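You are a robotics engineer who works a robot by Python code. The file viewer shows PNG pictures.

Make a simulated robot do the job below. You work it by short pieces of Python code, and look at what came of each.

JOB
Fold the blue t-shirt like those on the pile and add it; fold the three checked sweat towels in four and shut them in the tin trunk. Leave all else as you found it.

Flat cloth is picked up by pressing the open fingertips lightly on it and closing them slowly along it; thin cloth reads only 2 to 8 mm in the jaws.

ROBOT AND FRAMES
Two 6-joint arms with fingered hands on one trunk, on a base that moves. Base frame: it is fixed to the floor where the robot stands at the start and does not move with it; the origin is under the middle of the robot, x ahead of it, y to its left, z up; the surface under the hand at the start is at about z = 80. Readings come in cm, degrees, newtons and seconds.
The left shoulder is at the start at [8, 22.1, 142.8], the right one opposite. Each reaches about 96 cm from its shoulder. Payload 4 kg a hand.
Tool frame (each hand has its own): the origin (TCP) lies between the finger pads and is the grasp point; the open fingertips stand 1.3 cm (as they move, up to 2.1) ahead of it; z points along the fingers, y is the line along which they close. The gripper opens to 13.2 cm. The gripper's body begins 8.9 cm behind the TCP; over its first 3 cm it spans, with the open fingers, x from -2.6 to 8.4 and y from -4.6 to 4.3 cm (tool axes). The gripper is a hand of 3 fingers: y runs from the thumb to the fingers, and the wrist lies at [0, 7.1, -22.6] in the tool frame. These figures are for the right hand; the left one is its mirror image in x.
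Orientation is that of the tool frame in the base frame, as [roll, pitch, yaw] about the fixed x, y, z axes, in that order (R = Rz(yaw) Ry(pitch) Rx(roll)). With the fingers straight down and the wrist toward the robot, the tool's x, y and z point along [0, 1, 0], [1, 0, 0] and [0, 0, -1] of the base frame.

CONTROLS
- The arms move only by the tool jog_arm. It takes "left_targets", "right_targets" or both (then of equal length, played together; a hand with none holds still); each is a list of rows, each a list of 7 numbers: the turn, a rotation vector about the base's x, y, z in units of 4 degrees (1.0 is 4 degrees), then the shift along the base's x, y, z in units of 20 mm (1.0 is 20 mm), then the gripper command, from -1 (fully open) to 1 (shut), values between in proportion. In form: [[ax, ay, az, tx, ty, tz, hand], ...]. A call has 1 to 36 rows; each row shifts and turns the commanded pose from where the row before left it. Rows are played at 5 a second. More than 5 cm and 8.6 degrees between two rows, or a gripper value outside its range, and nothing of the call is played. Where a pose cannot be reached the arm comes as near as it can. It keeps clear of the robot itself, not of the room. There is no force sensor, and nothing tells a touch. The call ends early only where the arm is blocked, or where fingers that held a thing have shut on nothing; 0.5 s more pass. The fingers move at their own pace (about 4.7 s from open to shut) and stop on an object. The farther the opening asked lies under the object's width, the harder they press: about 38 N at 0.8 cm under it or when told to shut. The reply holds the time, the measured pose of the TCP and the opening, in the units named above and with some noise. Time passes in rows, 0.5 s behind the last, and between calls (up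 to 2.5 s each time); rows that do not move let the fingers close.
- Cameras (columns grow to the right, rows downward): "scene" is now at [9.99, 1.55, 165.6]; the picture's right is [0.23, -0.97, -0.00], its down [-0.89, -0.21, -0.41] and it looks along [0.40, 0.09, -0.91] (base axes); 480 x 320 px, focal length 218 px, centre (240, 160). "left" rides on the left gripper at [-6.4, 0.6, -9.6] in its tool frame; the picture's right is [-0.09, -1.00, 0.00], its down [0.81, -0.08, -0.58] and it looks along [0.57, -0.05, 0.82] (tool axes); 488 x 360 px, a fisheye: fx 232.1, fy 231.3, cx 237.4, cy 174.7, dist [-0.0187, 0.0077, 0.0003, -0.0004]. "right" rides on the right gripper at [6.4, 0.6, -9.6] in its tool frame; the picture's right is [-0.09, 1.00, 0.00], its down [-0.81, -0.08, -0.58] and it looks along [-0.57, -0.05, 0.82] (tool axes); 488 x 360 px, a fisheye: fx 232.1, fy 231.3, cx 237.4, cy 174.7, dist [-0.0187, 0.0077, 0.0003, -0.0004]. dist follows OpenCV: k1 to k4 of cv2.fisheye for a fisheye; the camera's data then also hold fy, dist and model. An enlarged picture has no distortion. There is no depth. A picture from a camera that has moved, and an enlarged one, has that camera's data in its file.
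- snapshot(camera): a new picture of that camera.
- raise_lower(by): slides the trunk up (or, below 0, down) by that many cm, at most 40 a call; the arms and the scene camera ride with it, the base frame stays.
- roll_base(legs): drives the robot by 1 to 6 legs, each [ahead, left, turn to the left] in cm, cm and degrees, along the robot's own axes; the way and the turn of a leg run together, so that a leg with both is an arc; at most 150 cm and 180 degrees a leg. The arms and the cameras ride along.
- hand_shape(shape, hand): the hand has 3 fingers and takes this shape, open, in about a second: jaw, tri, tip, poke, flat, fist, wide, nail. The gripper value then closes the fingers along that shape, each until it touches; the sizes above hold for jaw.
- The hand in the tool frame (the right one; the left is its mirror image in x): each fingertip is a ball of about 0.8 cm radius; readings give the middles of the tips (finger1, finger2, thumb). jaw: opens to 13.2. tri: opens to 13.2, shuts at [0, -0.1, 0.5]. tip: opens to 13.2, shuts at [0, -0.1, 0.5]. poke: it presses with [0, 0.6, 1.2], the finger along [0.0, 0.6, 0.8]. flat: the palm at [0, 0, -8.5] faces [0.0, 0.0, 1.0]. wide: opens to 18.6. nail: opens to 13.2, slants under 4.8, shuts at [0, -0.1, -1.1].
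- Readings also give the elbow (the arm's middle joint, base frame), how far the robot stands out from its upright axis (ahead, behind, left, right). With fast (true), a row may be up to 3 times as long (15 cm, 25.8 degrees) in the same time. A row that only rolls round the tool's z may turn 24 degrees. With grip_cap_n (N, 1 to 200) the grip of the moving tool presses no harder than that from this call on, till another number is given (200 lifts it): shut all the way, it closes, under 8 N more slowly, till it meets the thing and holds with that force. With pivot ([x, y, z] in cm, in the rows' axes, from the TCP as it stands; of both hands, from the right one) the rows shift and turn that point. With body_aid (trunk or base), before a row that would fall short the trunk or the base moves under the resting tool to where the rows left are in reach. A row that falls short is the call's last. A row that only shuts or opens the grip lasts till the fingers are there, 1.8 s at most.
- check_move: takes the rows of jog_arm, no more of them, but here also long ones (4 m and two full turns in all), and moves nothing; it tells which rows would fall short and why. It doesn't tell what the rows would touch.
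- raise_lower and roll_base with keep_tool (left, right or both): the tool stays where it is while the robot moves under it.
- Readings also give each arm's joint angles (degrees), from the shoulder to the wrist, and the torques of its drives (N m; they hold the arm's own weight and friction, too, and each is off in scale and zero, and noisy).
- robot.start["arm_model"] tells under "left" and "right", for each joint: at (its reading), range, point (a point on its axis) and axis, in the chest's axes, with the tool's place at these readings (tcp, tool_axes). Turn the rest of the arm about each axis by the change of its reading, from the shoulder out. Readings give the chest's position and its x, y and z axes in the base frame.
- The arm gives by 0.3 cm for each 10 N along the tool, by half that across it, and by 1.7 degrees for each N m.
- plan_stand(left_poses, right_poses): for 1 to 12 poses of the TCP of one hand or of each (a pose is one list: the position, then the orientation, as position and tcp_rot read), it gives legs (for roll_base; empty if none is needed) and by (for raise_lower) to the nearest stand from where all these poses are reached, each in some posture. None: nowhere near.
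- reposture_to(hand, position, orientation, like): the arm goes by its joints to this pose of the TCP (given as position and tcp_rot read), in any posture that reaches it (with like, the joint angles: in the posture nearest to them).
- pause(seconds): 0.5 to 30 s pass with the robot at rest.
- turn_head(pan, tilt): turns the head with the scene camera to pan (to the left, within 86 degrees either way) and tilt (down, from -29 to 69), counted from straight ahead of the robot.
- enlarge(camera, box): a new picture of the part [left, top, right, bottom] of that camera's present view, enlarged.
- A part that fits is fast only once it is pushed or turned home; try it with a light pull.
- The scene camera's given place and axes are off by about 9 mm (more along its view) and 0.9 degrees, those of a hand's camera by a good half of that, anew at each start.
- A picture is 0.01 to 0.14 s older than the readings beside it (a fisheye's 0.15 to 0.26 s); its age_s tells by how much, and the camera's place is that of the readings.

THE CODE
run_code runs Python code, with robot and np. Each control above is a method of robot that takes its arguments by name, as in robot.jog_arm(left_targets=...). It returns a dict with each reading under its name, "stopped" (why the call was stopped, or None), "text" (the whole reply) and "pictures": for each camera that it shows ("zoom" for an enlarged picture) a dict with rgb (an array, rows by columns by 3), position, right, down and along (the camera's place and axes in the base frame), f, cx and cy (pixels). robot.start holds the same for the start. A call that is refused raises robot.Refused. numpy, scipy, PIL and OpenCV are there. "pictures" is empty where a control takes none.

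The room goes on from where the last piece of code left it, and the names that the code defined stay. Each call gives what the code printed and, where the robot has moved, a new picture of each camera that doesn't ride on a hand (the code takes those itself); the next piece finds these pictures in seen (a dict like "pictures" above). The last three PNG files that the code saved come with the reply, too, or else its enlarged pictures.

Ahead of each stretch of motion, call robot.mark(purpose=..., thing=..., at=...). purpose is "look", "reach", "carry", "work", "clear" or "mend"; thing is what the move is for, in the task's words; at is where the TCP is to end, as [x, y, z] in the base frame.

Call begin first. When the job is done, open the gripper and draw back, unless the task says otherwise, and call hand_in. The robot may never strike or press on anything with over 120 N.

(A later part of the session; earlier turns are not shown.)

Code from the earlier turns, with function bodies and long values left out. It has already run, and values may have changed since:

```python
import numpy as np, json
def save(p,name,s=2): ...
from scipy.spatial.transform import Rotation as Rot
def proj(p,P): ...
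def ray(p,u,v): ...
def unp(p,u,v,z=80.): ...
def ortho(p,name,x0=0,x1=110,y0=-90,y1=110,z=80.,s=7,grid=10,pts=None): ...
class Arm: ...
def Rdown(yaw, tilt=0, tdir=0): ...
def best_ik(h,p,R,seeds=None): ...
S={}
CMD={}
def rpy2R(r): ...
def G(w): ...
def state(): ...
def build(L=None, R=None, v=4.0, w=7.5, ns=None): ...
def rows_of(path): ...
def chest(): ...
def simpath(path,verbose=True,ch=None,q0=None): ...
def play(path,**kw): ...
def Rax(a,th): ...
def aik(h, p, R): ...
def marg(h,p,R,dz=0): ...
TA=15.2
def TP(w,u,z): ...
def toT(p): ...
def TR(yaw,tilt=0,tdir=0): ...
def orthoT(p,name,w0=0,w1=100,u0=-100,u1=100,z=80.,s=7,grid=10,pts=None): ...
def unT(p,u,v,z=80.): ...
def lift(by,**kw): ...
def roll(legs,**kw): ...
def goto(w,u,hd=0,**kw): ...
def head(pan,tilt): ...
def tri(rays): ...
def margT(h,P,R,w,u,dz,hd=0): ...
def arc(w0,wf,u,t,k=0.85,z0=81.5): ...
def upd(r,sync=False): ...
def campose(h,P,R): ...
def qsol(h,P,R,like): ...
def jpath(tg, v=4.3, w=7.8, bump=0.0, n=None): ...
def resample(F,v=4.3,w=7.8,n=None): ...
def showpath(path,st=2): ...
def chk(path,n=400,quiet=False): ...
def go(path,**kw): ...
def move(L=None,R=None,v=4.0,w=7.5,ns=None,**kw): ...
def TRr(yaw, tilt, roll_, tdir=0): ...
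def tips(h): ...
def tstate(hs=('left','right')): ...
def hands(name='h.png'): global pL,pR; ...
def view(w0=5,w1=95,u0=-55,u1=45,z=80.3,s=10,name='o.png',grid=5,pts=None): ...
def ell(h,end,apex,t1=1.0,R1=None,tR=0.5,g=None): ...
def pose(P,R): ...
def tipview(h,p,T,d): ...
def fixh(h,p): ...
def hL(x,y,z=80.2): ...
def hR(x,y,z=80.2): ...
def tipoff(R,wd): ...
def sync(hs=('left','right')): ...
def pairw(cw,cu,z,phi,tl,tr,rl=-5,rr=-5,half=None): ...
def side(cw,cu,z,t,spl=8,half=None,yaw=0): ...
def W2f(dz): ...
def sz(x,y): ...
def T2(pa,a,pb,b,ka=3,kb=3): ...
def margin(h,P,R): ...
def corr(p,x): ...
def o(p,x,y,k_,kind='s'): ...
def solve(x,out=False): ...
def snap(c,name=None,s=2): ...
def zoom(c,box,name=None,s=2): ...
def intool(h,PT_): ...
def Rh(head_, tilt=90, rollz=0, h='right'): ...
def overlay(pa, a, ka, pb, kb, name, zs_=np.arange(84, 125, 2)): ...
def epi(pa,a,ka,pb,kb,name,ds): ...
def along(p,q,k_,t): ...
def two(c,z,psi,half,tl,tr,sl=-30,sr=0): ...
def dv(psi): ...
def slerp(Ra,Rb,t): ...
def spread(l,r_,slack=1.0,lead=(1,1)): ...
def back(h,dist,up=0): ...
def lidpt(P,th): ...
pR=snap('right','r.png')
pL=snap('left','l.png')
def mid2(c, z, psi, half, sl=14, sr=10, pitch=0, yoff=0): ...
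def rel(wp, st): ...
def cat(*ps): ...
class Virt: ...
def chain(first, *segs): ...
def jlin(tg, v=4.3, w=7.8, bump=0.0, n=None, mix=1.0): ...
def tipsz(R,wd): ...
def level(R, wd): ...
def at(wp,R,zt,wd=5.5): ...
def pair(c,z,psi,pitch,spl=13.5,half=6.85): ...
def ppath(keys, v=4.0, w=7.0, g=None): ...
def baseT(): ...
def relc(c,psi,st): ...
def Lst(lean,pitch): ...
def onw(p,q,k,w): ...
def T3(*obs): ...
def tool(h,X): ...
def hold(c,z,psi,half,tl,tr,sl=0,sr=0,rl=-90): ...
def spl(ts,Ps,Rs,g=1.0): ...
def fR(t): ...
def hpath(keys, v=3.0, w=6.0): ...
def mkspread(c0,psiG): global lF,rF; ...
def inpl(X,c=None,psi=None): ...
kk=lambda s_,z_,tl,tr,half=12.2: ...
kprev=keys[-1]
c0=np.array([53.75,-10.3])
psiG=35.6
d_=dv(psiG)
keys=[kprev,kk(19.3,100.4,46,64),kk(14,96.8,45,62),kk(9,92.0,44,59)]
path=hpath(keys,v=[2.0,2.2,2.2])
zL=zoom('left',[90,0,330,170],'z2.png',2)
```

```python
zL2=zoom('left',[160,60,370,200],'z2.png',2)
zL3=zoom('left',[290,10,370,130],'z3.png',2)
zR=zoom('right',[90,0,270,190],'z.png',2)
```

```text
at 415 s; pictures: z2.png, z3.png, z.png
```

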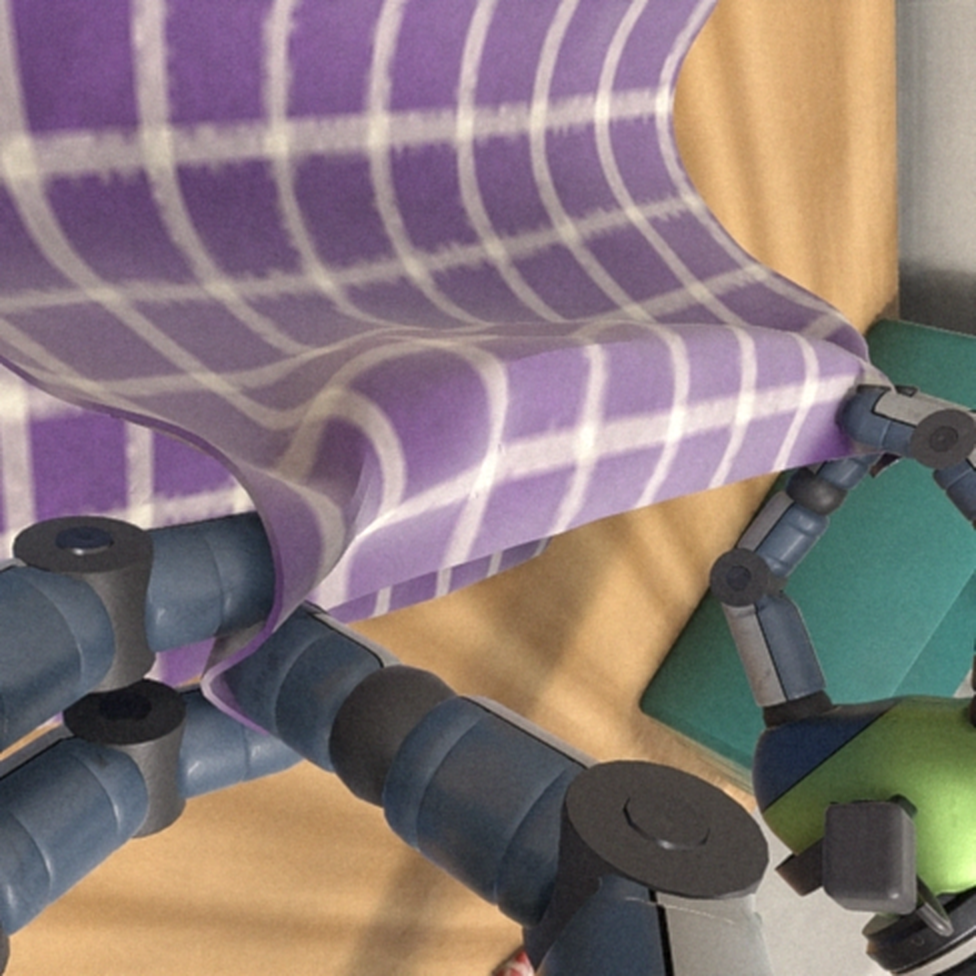

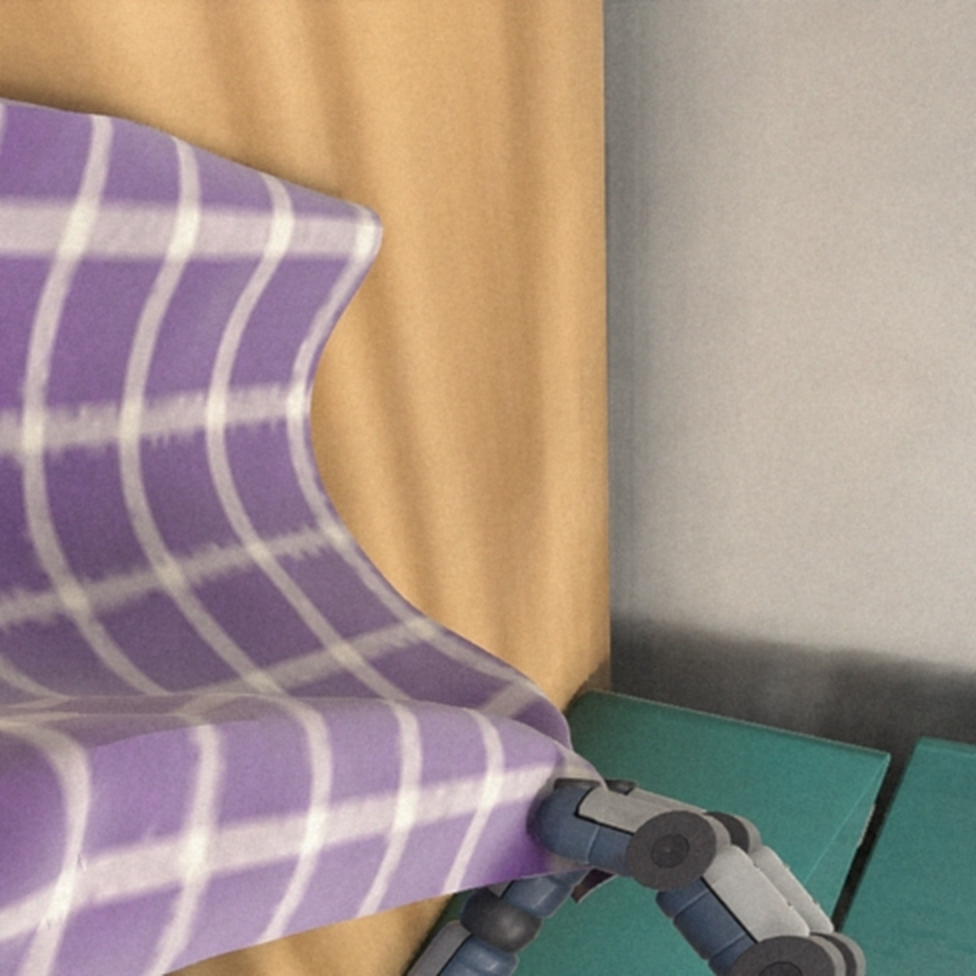

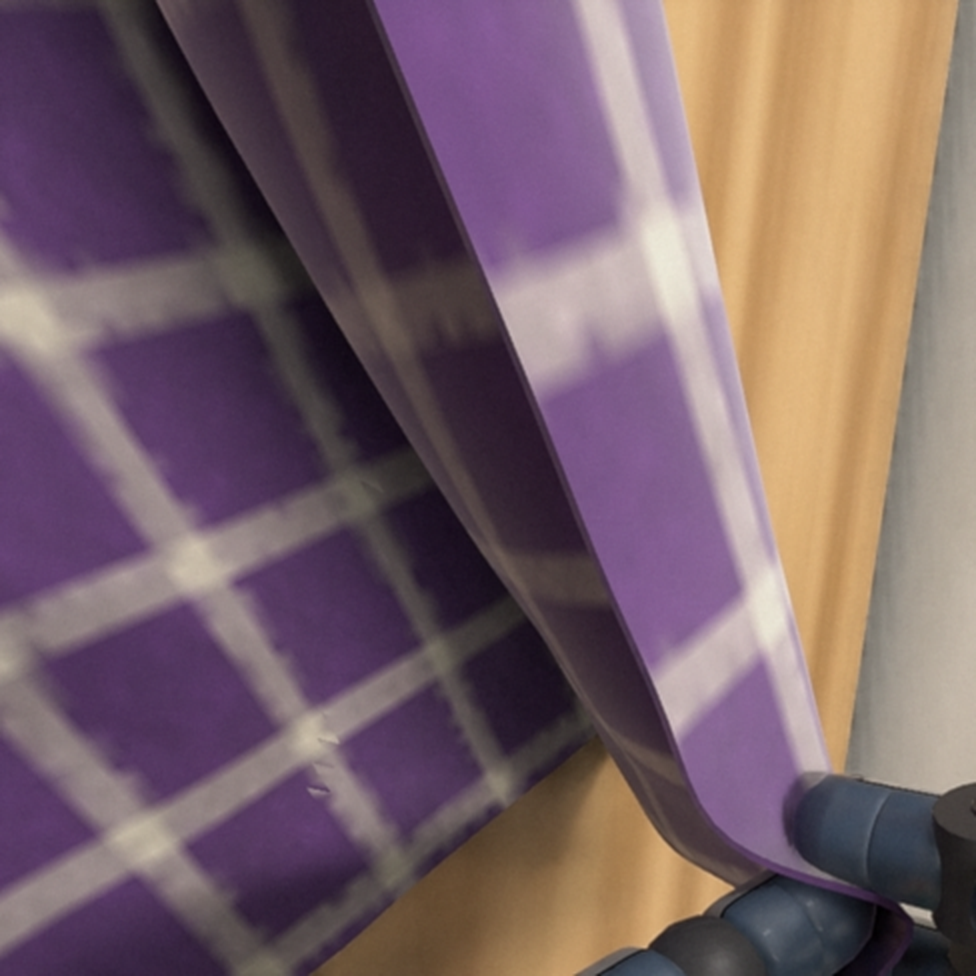

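```python
def onn(p,q,k,n_):
    o_=toT(p['position']); d_=toT(ray(p,(q[0]+.5)/k-.5,(q[1]+.5)/k-.5)); N=np.r_[dv(psiG+90),0]
    t=(n_-(o_[:2]-c0)@N[:2])/(d_@N); return inpl(o_+d_*t)
for q in [(368,235),(298,400),(328,535),(425,630),(528,690),(565,730),(560,775)]:
    print(q,onn(zL3,q,2,-13.8),onn(zL3,q,2,-12.5))
print('second long stripe')
for q in [(280,232),(215,410),(255,552),(345,655),(445,705),(488,715),(492,790),(452,890)]:
    print(q,onn(zL3,q,2,-10.4))
print(inpl(toT(S['right_position'])))
```

```text
(368, 235) [ 19.5 -13.8  82.3] [ 19.4 -12.5  83. ]
(298, 400) [ 16.3 -13.8  81.6] [ 16.3 -12.5  82.3]
(328, 535) [ 13.5 -13.8  83.4] [ 13.6 -12.5  84.1]
(425, 630) [ 11.9 -13.8  86.7] [ 12.  -12.5  87.2]
(528, 690) [ 11.1 -13.8  89.7] [ 11.3 -12.5  90.1]
(565, 730) [ 10.4 -13.8  90.8] [ 10.6 -12.5  91.2]
(560, 775) [  9.5 -13.8  91.1] [  9.7 -12.5  91.5]
second long stripe
(280, 232) [ 19.2 -10.4  82.1]
(215, 410) [ 15.9 -10.4  81.4]
(255, 552) [ 13.1 -10.4  83.4]
(345, 655) [ 11.4 -10.4  86.4]
(445, 705) [ 10.9 -10.4  89.1]
(488, 715) [ 10.9 -10.4  90.1]
(492, 790) [  9.4 -10.4  90.8]
(452, 890) [  7.1 -10.4  90.8]
[  8.9 -12.2  91.9]
at 415 s; pictures: none, as the robot has not moved
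```

```python
kprev=keys[-1]
keys=[kprev,(*(c0+4.2*d_),87.2,37.5,12.2,46,54,0,-10),(*(c0+0.7*d_),83.4,38.5,12.2,48,50,0,-10)]
path=hpath(keys,v=[1.8,1.4]); simpath(path)
if go(path):
    tstate(); hands(); zz=view(35,85,-32,22,z=80.6,s=18)
```

```text
left rows 8 maxerr 0.00 bad [] qmin [ 15.  -3.   0.  45.  93. -72.  41.] qmax [ 19.  -1.   0.  64. 106. -71.  64.] end [ 15.  -1.   0.  45. 106. -72.  41.] step 4
right rows 8 maxerr 0.02 bad [] qmin [-15.  14.   0.  48.   4. -55. -19.] qmax [-12.  15.   0.  57.   4. -52. -13.] end [-12.  14.   0.  48.   4. -52. -19.] step 2
left T [46.82 -0.56 83.35] cmd-meas [-0.1   0.21  0.05] w 0.46 tipz [81.9  82.34 82.77] tq [-0.73, 8.53, -0.38, 4.63, 0.96, -0.57, -0.1]
right T [ 61.8  -19.57  83.25] cmd-meas [0.11 0.13 0.15] w 0.68 tipz [82.57 82.79 82.33] tq [-1.41, 19.94, -0.6, 7.33, 0.04, -0.02, -0.12]
at 417 s; pictures: scene, h.png, o.png
```

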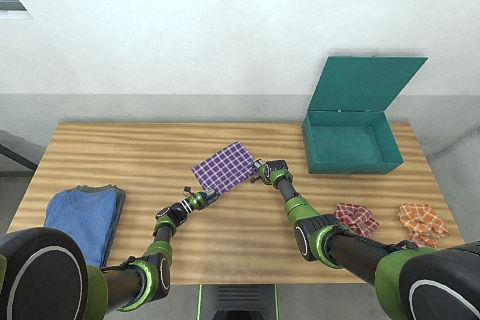

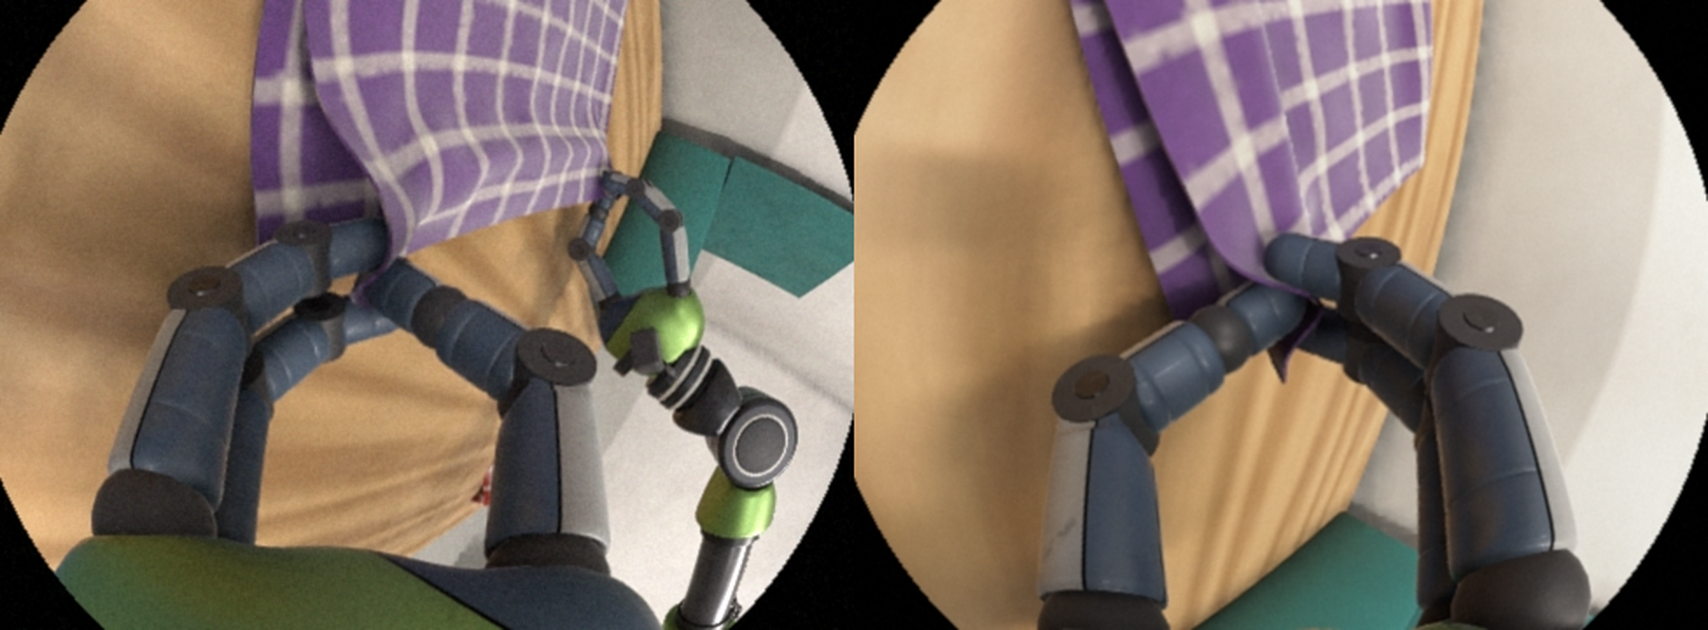

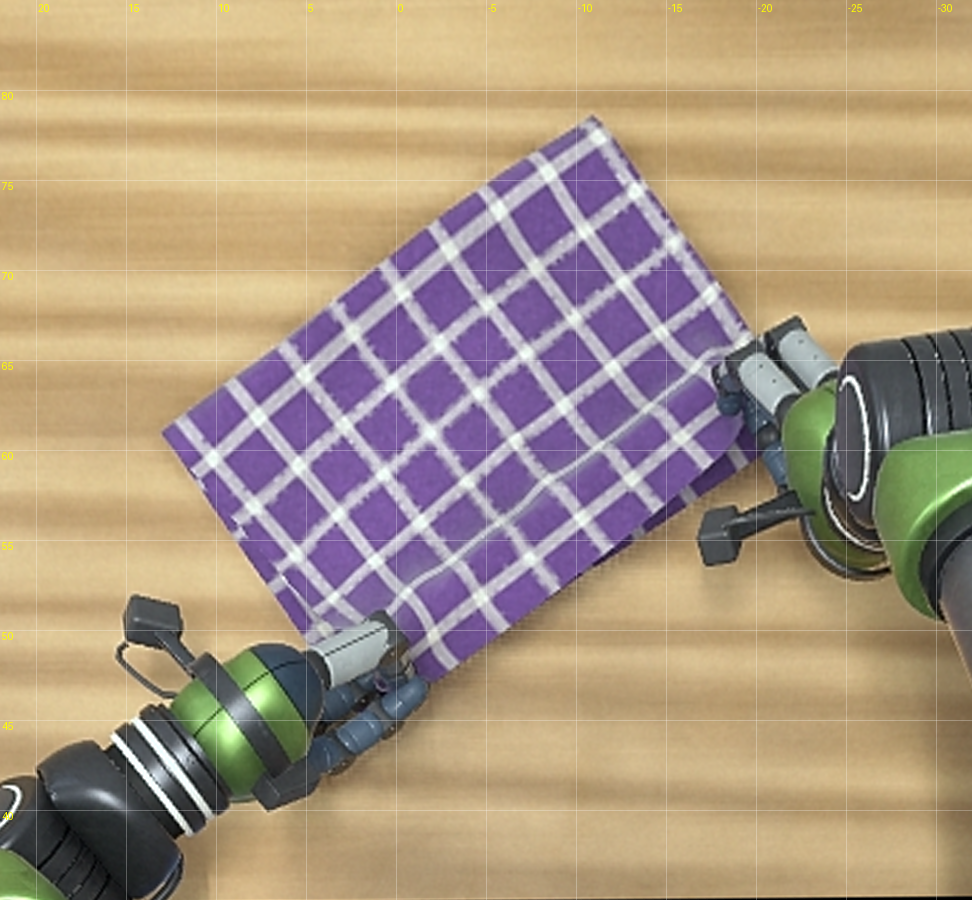

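```python
sh=TP(*(-1.0*d_),0)
a,b=CMD['left'][0]+sh,CMD['right'][0]+sh
robot.mark(purpose='clear',thing='purple sweat towel',at=[float(x) for x in TP(50,-13,90)])
bl=back('left',1)-CMD['left'][0]; br=back('right',1)-CMD['right'][0]
L=[(a,None,None),(a+sh*0.6+[0,0,0.3],None,G(2.6)),(a+sh*0.8+bl*4.5+[0,0,1.5],None,None),(a+sh*0.8+bl*6+[0,0,6],None,G(3.6))]
R=[(b,None,None),(b+sh*0.6+[0,0,0.5],None,G(2.6)),(b+sh*0.8+br*4.5+[0,0,1.2],None,None),(b+sh*0.8+br*6+[0,0,6],None,G(3.6))]
path=build(L,R,v=[1,1,1.5,2.5],ns=[0,5,0,0]); simpath(path)
if go(path):
    tstate(); hands(); zz=view(35,85,-32,22,z=80.5,s=18)
cP=np.array([61.4,-4.7]); psiP=-144.4
bw,bu,bh=baseT()
for dz in (15.4,10,6,2):
    print(dz,[[round(margT(h,*mid2(cP,z_,psiP,6.85,sl,sr,0)[j][:2],bw,bu,dz,bh)) for z_ in (81.3,100) for j,h in enumerate(('left','right'))] for sl,sr in((5,22),(0,26))])
```

```text
left rows 13 maxerr 0.01 bad [] qmin [ 13. -15.   0.  46.  94. -81.  41.] qmax [ 29.  -3.   0.  72. 107. -71.  57.] end [ 29. -15.   0.  72.  94. -81.  57.] step 6
right rows 13 maxerr 0.01 bad [] qmin [-11.  -4.   0.  50.   4. -68. -22.] qmax [ -7.  12.   0.  81.   4. -53. -20.] end [ -7.  -4.   0.  81.   4. -68. -22.] step 5
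left T [41.61  3.19 89.37] cmd-meas [-0.09  0.11  0.03] w 3.57 tipz [86.3  86.34 90.3 ] tq [0.26, 2.2, -0.77, 5.77, 1.14, -0.6, 0.01]
right T [ 55.11 -23.57  89.27] cmd-meas [0.07 0.22 0.13] w 3.61 tipz [90.16 90.13 86.12] tq [-0.29, 10.52, 0.04, 9.24, 0.3, -0.07, -0.12]
15.4 [[-99, 21, 46, 37], [-99, 24, 47, 40]]
10 [[-99, 44, 39, 30], [9, 45, 41, 33]]
6 [[24, 49, 33, 25], [31, 52, 36, 28]]
2 [[38, 43, 28, 20], [43, 46, 30, 24]]
at 420 s; pictures: scene, h.png, o.png
```

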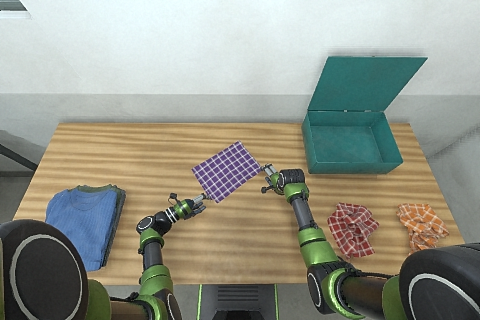

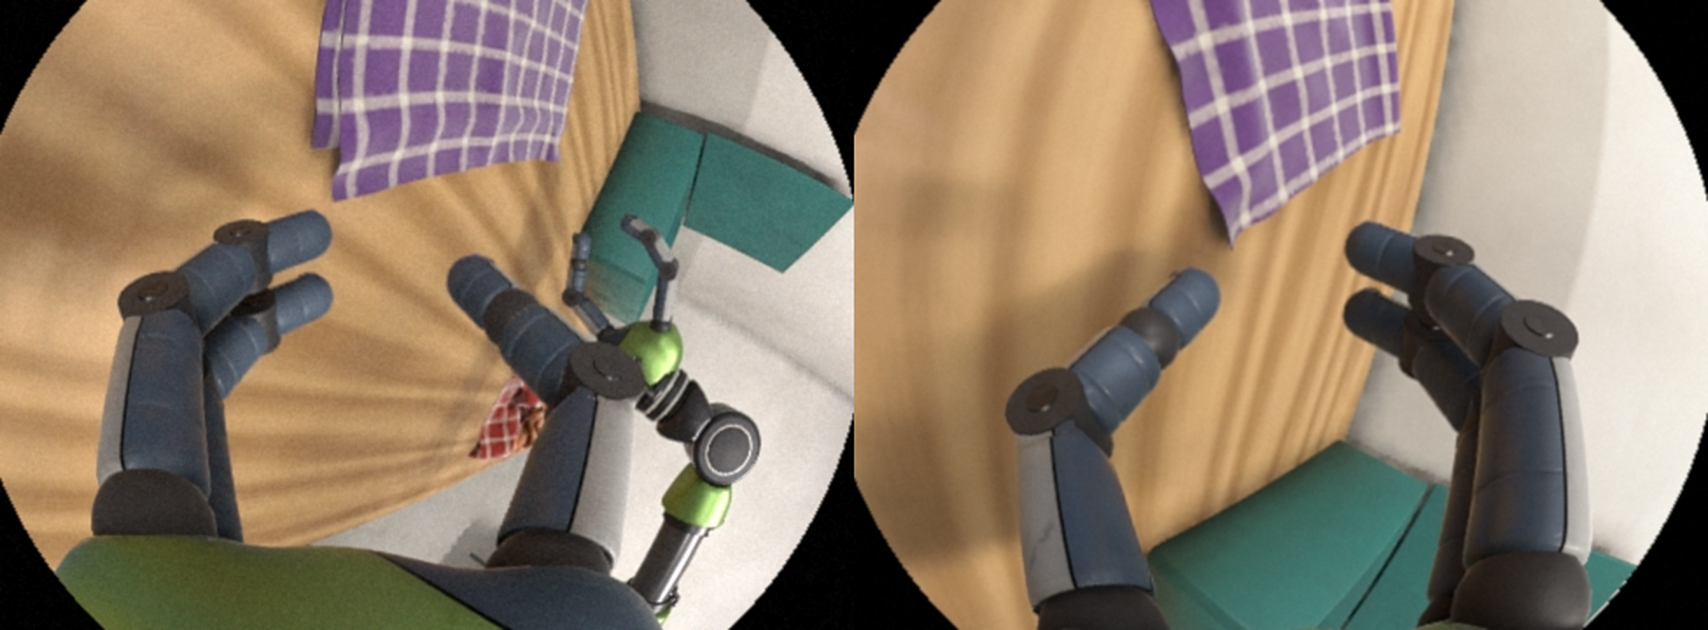

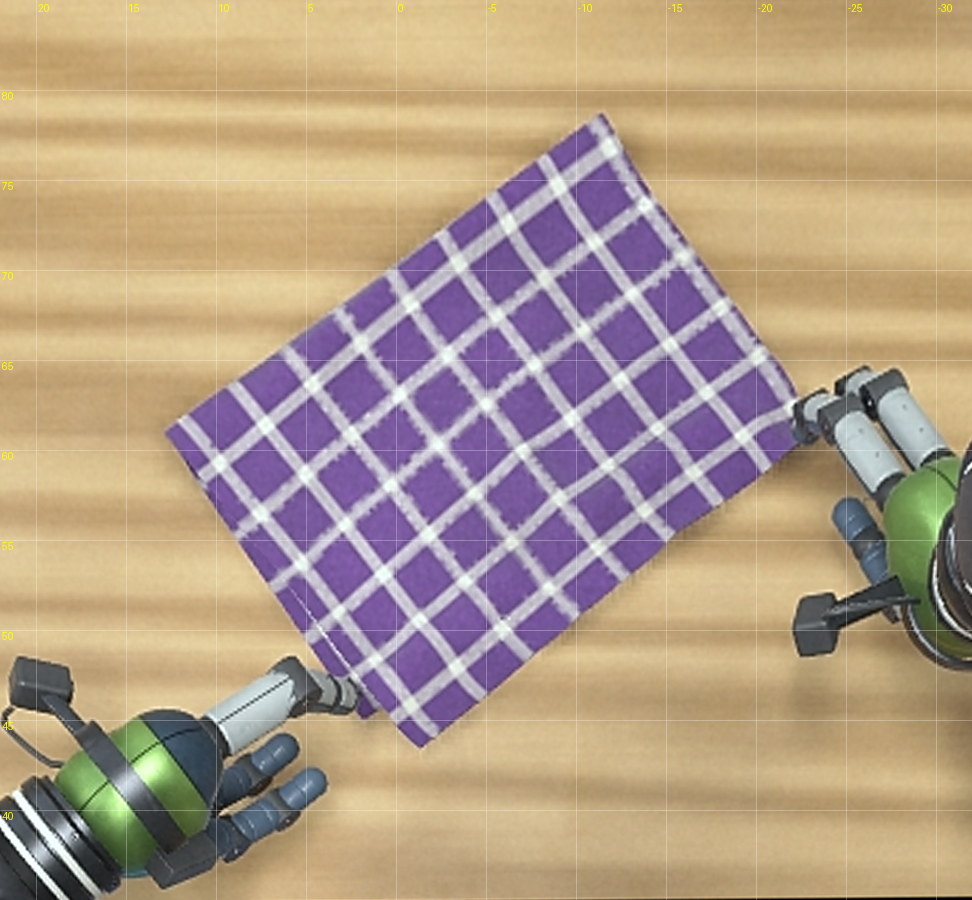

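```python
cP=np.array([61.46,-5.04]); psiP=-144.7
l,r=mid2(cP,99.5,psiP,6.85,5,22,0)
RL_=level(l[1],4.0); RR_=level(r[1],4.0)
path=jlin({'left':(l[0],RL_,G(5.5)),'right':(r[0],RR_,G(5.5))},bump={'left':3,'right':1})
showpath(path); simpath(path)
print('min gap',min(np.linalg.norm(x[0]-y[0]) for x,y in zip(path['left'],path['right'])))
for x,y in list(zip(path['left'],path['right']))[::3]:
    print(toT(x[0]).round(),toT(x[1][:,2]).round(2),'wr',toT(x[0]+x[1]@[0,7.1,-22.6]).round(),'|',toT(y[0]).round(),toT(y[1][:,2]).round(2),'wr',toT(y[0]+y[1]@[0,7.1,-22.6]).round())
chk(path)
```

```text
left [[43, 3, 91], [47, 2, 93], [51, 2, 96], [55, 1, 98], [59, 0, 99], [63, 0, 99], [67, -1, 99]]
right [[55, -22, 90], [55, -20, 92], [55, -18, 94], [56, -16, 96], [56, -14, 97], [56, -11, 98], [56, -9, 99]]
left rows 13 maxerr 0.00 bad [] qmin [ -5. -14.   0.  60.  33. -78.  66.] qmax [ 25.  28.   0.  84.  89. -68. 125.] end [ -5.  28.   0.  60.  33. -68. 125.] step 9
right rows 13 maxerr 0.00 bad [] qmin [-34.  -3.   0.  82. -36. -77. -80.] qmax [ -9.   8.   0.  90.   1. -69. -27.] end [-34.   8.   0.  88. -36. -77. -80.] step 5
min gap 13.136332377280125
[43.  3. 91.] [ 0.38 -0.59 -0.72] wr [ 32.  20. 102.] | [ 55. -22.  90.] [ 0.64  0.4  -0.65] wr [ 44. -29. 110.]
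[49.  2. 95.] [ 0.15 -0.52 -0.84] wr [ 42.  19. 110.] | [ 55. -19.  93.] [ 0.53  0.48 -0.69] wr [ 45. -25. 114.]
[55.  1. 98.] [-0.01 -0.38 -0.93] wr [ 52.  15. 116.] | [ 56. -16.  96.] [ 0.41  0.49 -0.77] wr [ 46. -21. 117.]
[61.  0. 99.] [-0.09 -0.19 -0.98] wr [ 59.  10. 120.] | [ 56. -13.  98.] [ 0.31  0.42 -0.85] wr [ 46. -16. 119.]
[67. -1. 99.] [-0.09 -0.02 -1.  ] wr [ 65.   5. 122.] | [56. -9. 99.] [ 0.26  0.29 -0.92] wr [ 46. -10. 121.]
every row is in reach
at 420 s; pictures: scene
```

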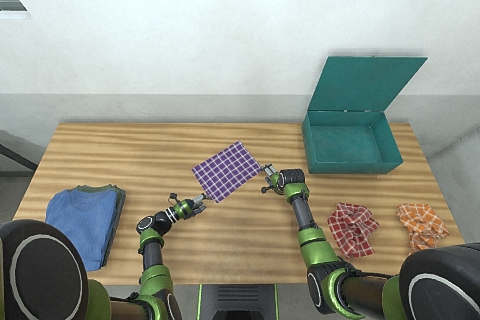

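```python
def qT(h,P,R,w,u,dz,hd=0):
    Rb=Rax([0,0,1],np.radians(TA+hd)); c=TP(w,u,142.8+dz)+Rb@[0.6,0,0]
    s=[x for x in aik(h,Rb.T@(P-c),Rb.T@R) if x[0][5]<0]
    return max(s,key=lambda x:x[1])[0].round() if s else None
way=[(76,110,27),(84.5,95,30),(77,89.5,27),(69.6,83.2,12)]
for st in [(2.5,-70,3,0),(2.5,-70,3,12),(2.5,-66,3,20),(2.5,-70,8,12)]:
  for psi,yo in [(-90,-15),(-100,-15),(-90,-30)]:
    print(st,psi,yo)
    for h,j in(('left',0),('right',1)):
        o_=[]
        for w_,z_,p_ in way:
            x=mid2((w_,-66),z_,psi,6.75,11.5,11.5,p_,yo)[j]; q=qT(h,x[0],x[1],*st)
            o_.append(None if q is None else (int(q[3]),int(q[4]),int(q[5]),int(q[6]%360 if h=='left' else q[6]%360-360)))
        print('    ',h,o_)
```

```text
(2.5, -70, 3, 0) -90 -15
     left [(96, 17, -52, 168), (54, 44, -20, 135), (65, 39, -21, 141), (66, 27, -31, 156)]
     right [(92, -21, -56, -141), (48, -45, -23, -112), (60, -42, -26, -114), (61, -27, -36, -126)]
(2.5, -70, 3, 0) -100 -15
     left [(91, 31, -55, 154), (43, 67, -28, 109), (58, 60, -30, 117), (59, 42, -36, 136)]
     right [(93, -34, -62, -129), (49, -58, -34, -96), (61, -55, -37, -98), (62, -38, -43, -110)]
(2.5, -70, 3, 0) -90 -30
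     left [(95, 30, -56, 147), (51, 60, -29, 108), (63, 56, -30, 113), (64, 44, -38, 130)]
     right [(90, -30, -64, -124), (45, -52, -33, -94), (58, -49, -37, -96), (58, -35, -45, -107)]
(2.5, -70, 3, 12) -90 -15
     left [(85, 17, -47, 167), (25, 82, -13, 96), (48, 50, -16, 129), (50, 31, -26, 152)]
     right [(103, -20, -59, -143), (65, -34, -28, -125), (73, -36, -29, -121), (73, -24, -39, -130)]
(2.5, -70, 3, 12) -100 -15
     left [(79, 32, -50, 151), None, (37, 74, -25, 101), (41, 49, -31, 128)]
     right [(103, -33, -65, -131), (66, -50, -37, -106), (74, -51, -39, -104), (75, -35, -46, -113)]
(2.5, -70, 3, 12) -90 -30
     left [(83, 31, -51, 145), None, (46, 66, -26, 102), (48, 49, -33, 124)]
     right [(101, -29, -67, -127), (64, -43, -38, -105), (72, -44, -40, -103), (72, -32, -48, -111)]
(2.5, -66, 3, 20) -90 -15
     left [(75, 13, -42, 170), None, (24, 93, -9, 87), (31, 35, -17, 148)]
     right [(111, -13, -60, -150), (76, -21, -28, -139), (82, -24, -28, -135), (82, -16, -39, -141)]
(2.5, -66, 3, 20) -100 -15
     left [(68, 31, -44, 152), None, None, None]
     right [(112, -27, -65, -138), (77, -41, -36, -117), (84, -43, -36, -113), (84, -29, -44, -123)]
(2.5, -66, 3, 20) -90 -30
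     left [(73, 29, -46, 147), None, None, (25, 61, -24, 111)]
     right [(110, -23, -67, -133), (75, -34, -37, -116), (82, -36, -38, -113), (81, -27, -47, -120)]
(2.5, -70, 8, 12) -90 -15
     left [(80, 19, -40, 164), None, (26, 109, -13, 69), (29, 57, -15, 124)]
     right [(98, -22, -52, -140), (54, -48, -20, -109), (62, -49, -22, -107), (61, -30, -31, -122)]
(2.5, -70, 8, 12) -100 -15
     left [(74, 36, -44, 146), None, None, None]
     right [(99, -35, -58, -126), (55, -61, -32, -93), (63, -61, -34, -91), (63, -42, -39, -105)]
(2.5, -70, 8, 12) -90 -30
     left [(78, 34, -45, 140), None, (16, 107, -25, 58), (20, 77, -25, 91)]
     right [(97, -31, -60, -123), (52, -54, -31, -92), (61, -53, -33, -91), (59, -38, -41, -103)]
at 420 s; pictures: none, as the robot has not moved
```

```python
robot.mark(purpose='reach',thing='purple sweat towel',at=[float(x) for x in TP(*cP,81.5)])
if go(path):
    lift(-12.4); tstate(); hands()
    orthoT(pR,'o.png',38,84,-28,18,80.4,16,5); orthoT(pL,'o2.png',38,84,-28,18,80.4,16,5)
```

```text
left T [67.1  -1.15 87.09] cmd-meas [0. 0. 0.] w 5.47 tipz [85.81 85.98 85.81] tq [-0.01, 24.68, -0.41, 7.2, 0.61, 0.18, -0.02]
right T [55.81 -9.17 87.08] cmd-meas [0. 0. 0.] w 5.43 tipz [85.7  86.57 85.59] tq [-0.94, 17.36, -0.36, 8.59, -0.39, 0.07, -0.12]
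at 426 s; pictures: scene, h.png, o.png, o2.png
```

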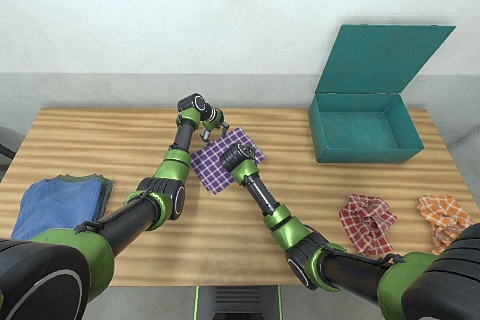

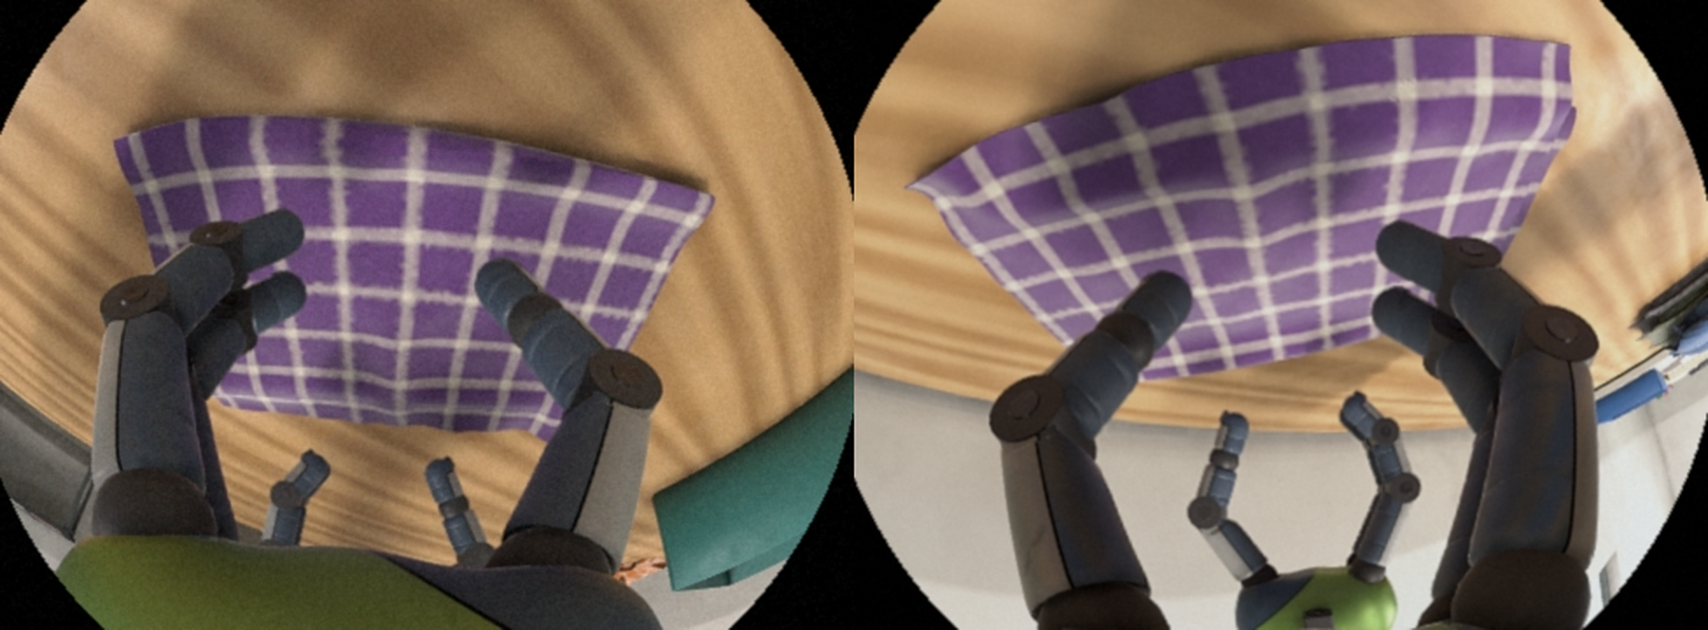

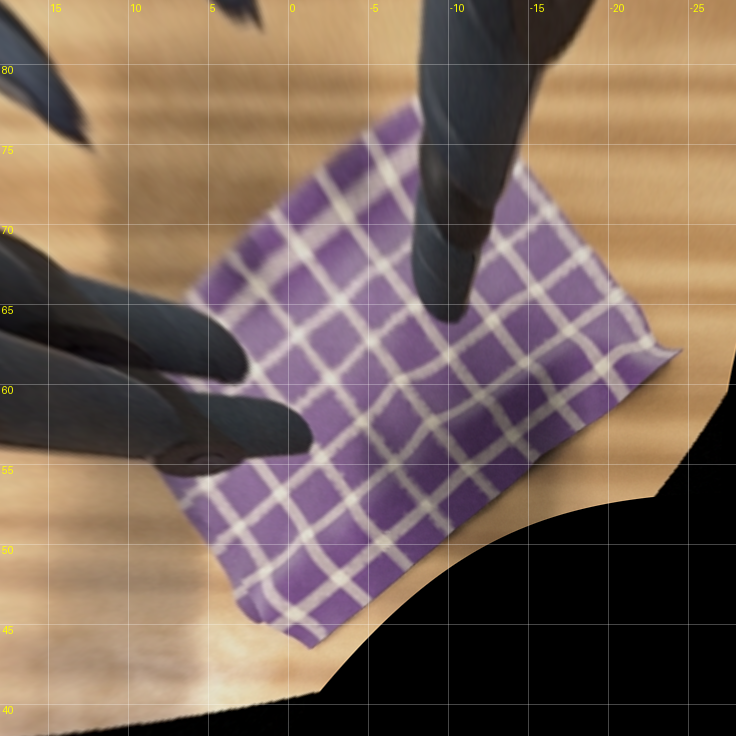

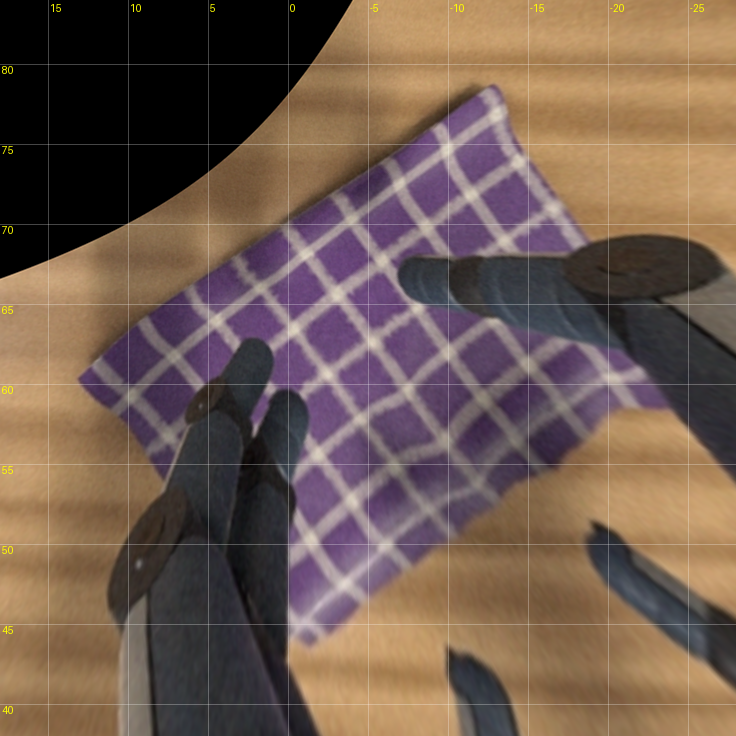

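```python
def down(h,zt): return CMD[h][0]-[0,0,tips(h)[:,2].min()-0.8-zt]
move([(down('left',81.2),None,None),(down('left',79.85),None,None)],[(down('right',81.2),None,None),(down('right',79.85),None,None)],v=[2.4,0.7])
tstate()
```

```text
left T [67.19 -1.27 81.53] cmd-meas [-0.09  0.12 -0.4 ] w 5.47 tipz [80.21 80.38 80.28] tq [0.68, 18.7, -0.31, 3.37, -0.53, 0.38, -0.37]
right T [55.81 -9.12 81.8 ] cmd-meas [-0.   -0.05 -0.46] w 5.47 tipz [80.38 81.26 80.35] tq [-0.83, 11.72, -0.71, 4.31, 0.66, -0.24, -0.27]
at 428 s; pictures: scene
```

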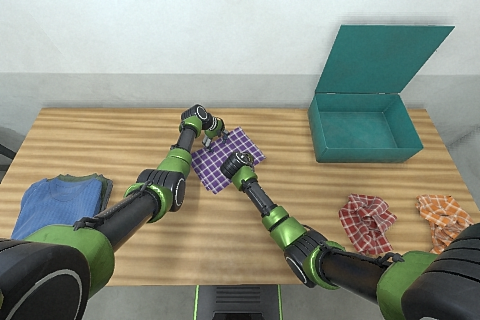

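```python
move([(None,None,1.0),None],[(None,None,1.0),None],ns=[11,2])
tstate(); hands()
```

```text
left T [67.09 -1.19 81.2 ] cmd-meas [ 0.    0.04 -0.07] w 1.25 tipz [80.17 80.35 80.5 ] tq [0.28, 23.35, -1.15, 5.78, 0.11, 0.51, -0.42]
right T [55.87 -8.93 81.68] cmd-meas [-0.07 -0.24 -0.34] w 1.44 tipz [80.39 81.05 80.94] tq [0.57, 9.94, 0.18, 5.08, -0.53, -0.69, -0.5]
at 432 s; pictures: scene, h.png
```

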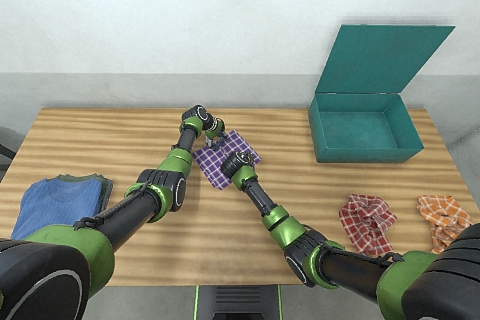

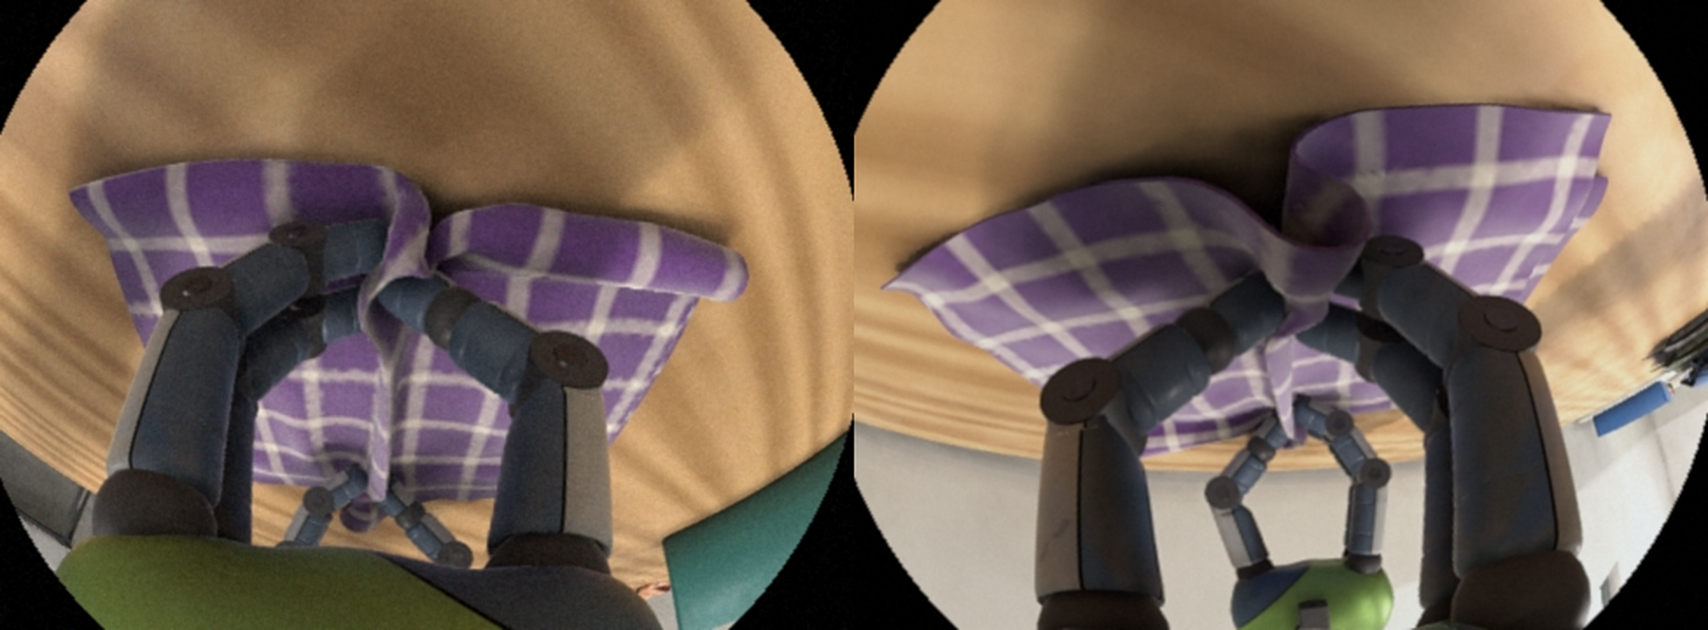

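```python
def ppath(keys,v=4.0,w=7.0):
    keys=[np.array(list(k)+[0]*(9-len(k)),float) for k in keys]; out=None
    f=lambda k:mid2(k[:2],*k[2:])
    with Virt():
        for i in range(len(keys)-1):
            k0,k1=keys[i],keys[i+1]; F={}
            for j,h in enumerate(('left','right')):
                p0=f(k0)[j]; dp=CMD[h][0]-p0[0]; dr=Rot.from_matrix(CMD[h][1]@p0[1].T).as_rotvec()
                def fn(t,j=j,dp=dp,dr=dr,k0=k0,k1=k1,g0=CMD[h][2]):
                    p=f(k0+(k1-k0)*t)[j]
                    return [p[0]+dp*(1-t),Rot.from_rotvec(dr*(1-t)).as_matrix()@p[1],g0]
                F[h]=fn
            seg=resample(F,v[i] if np.ndim(v) else v,w)
            for h in seg: CMD[h]=list(seg[h][-1])
            out=seg if out is None else cat(out,seg)
    return out
robot.mark(purpose='work',thing='purple sweat towel',at=[float(x) for x in TP(*cP,97)])
a,b=CMD['left'][0].copy(),CMD['right'][0].copy()
hf=np.linalg.norm((a-b)[:2])/2-0.05
stT=(2.5,-69.5,3,0); c1,ps1=relc((76,-66),-95,stT); print(c1,ps1,hf)
p1=build([(a+[0,0,4],None,None),(a+[0,0,15],None,None)],[(b+[0,0,4],None,None),(b+[0,0,15],None,None)],v=[1.4,2.5])
path=chain(p1,lambda:ppath([(*cP,96.2,psiP,hf,5,22,0,0),(*c1,110.5,ps1,hf,12.5,12.5,27,-15)],v=3,w=6))
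simpath(path)
if go(path):
    tstate(); hands()
```

```text
[76.13129732 -8.47896383] -95.0 6.8737652328772665
left rows 17 maxerr 0.02 bad [] qmin [ -6.  25.   0.  48.  25. -81. 119.] qmax [ -2.  30.   0.  93.  36. -53. 161.] end [ -5.  25.   0.  93.  25. -53. 161.] step 5
right rows 17 maxerr 0.01 bad [] qmin [ -34.    7.    0.   80.  -37.  -89. -136.] qmax [-19.  26.   0. 101. -25. -59. -75.] end [ -19.   26.    0.   93.  -25.  -59. -136.] step 7
left T [ 76.75  -1.69 110.43] cmd-meas [-0.02  0.06  0.07] w 1.03 tipz [108.99 109.18 109.93] tq [0.87, 23.37, -1.03, 8.05, -0.43, 0.9, -0.31]
right T [ 75.4  -15.23 110.35] cmd-meas [ 0.13 -0.09  0.15] w 1.37 tipz [108.57 109.22 109.85] tq [1.7, 25.68, 0.24, 8.9, -0.85, 0.29, -0.46]
at 437 s; pictures: scene, h.png
```

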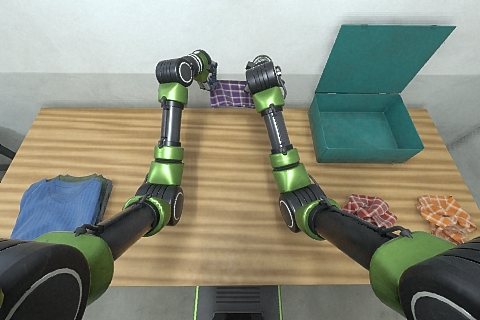

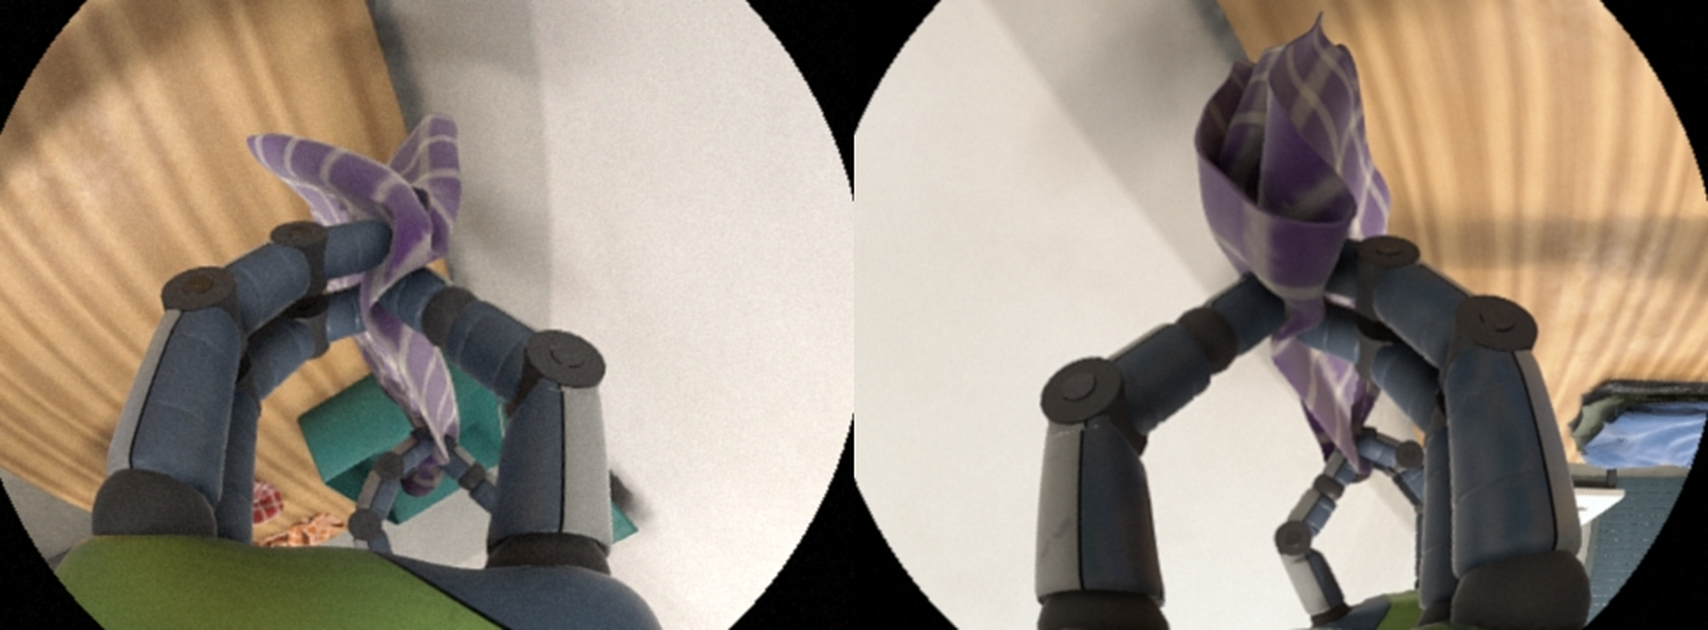

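```python
robot.mark(purpose='carry',thing='purple sweat towel',at=[float(x) for x in TP(70,-66,83.2)])
goto(2.5,-69.5,0); tstate(); hands(); sc=snap('scene')
c_=proj(sc,np.array([TP(76,-66,100)]))[0]
zz=zoom('scene',[c_[0]-66,c_[1]-44,c_[0]+66,c_[1]+44],'z.png',3)
```

```text
base T [  2.4 -70.5   0. ] -0.4
left T [ 76.59 -60.72 110.42] cmd-meas [0. 0. 0.] w 1.03 tipz [108.98 109.17 109.92] tq [1.42, 23.6, -0.32, 8.62, -0.2, 0.84, -0.34]
right T [ 75.26 -74.23 110.34] cmd-meas [0. 0. 0.] w 1.37 tipz [108.55 109.21 109.84] tq [1.12, 24.96, 0.19, 10.57, -0.71, 0.34, -0.35]
at 441 s; pictures: scene, h.png, z.png
```

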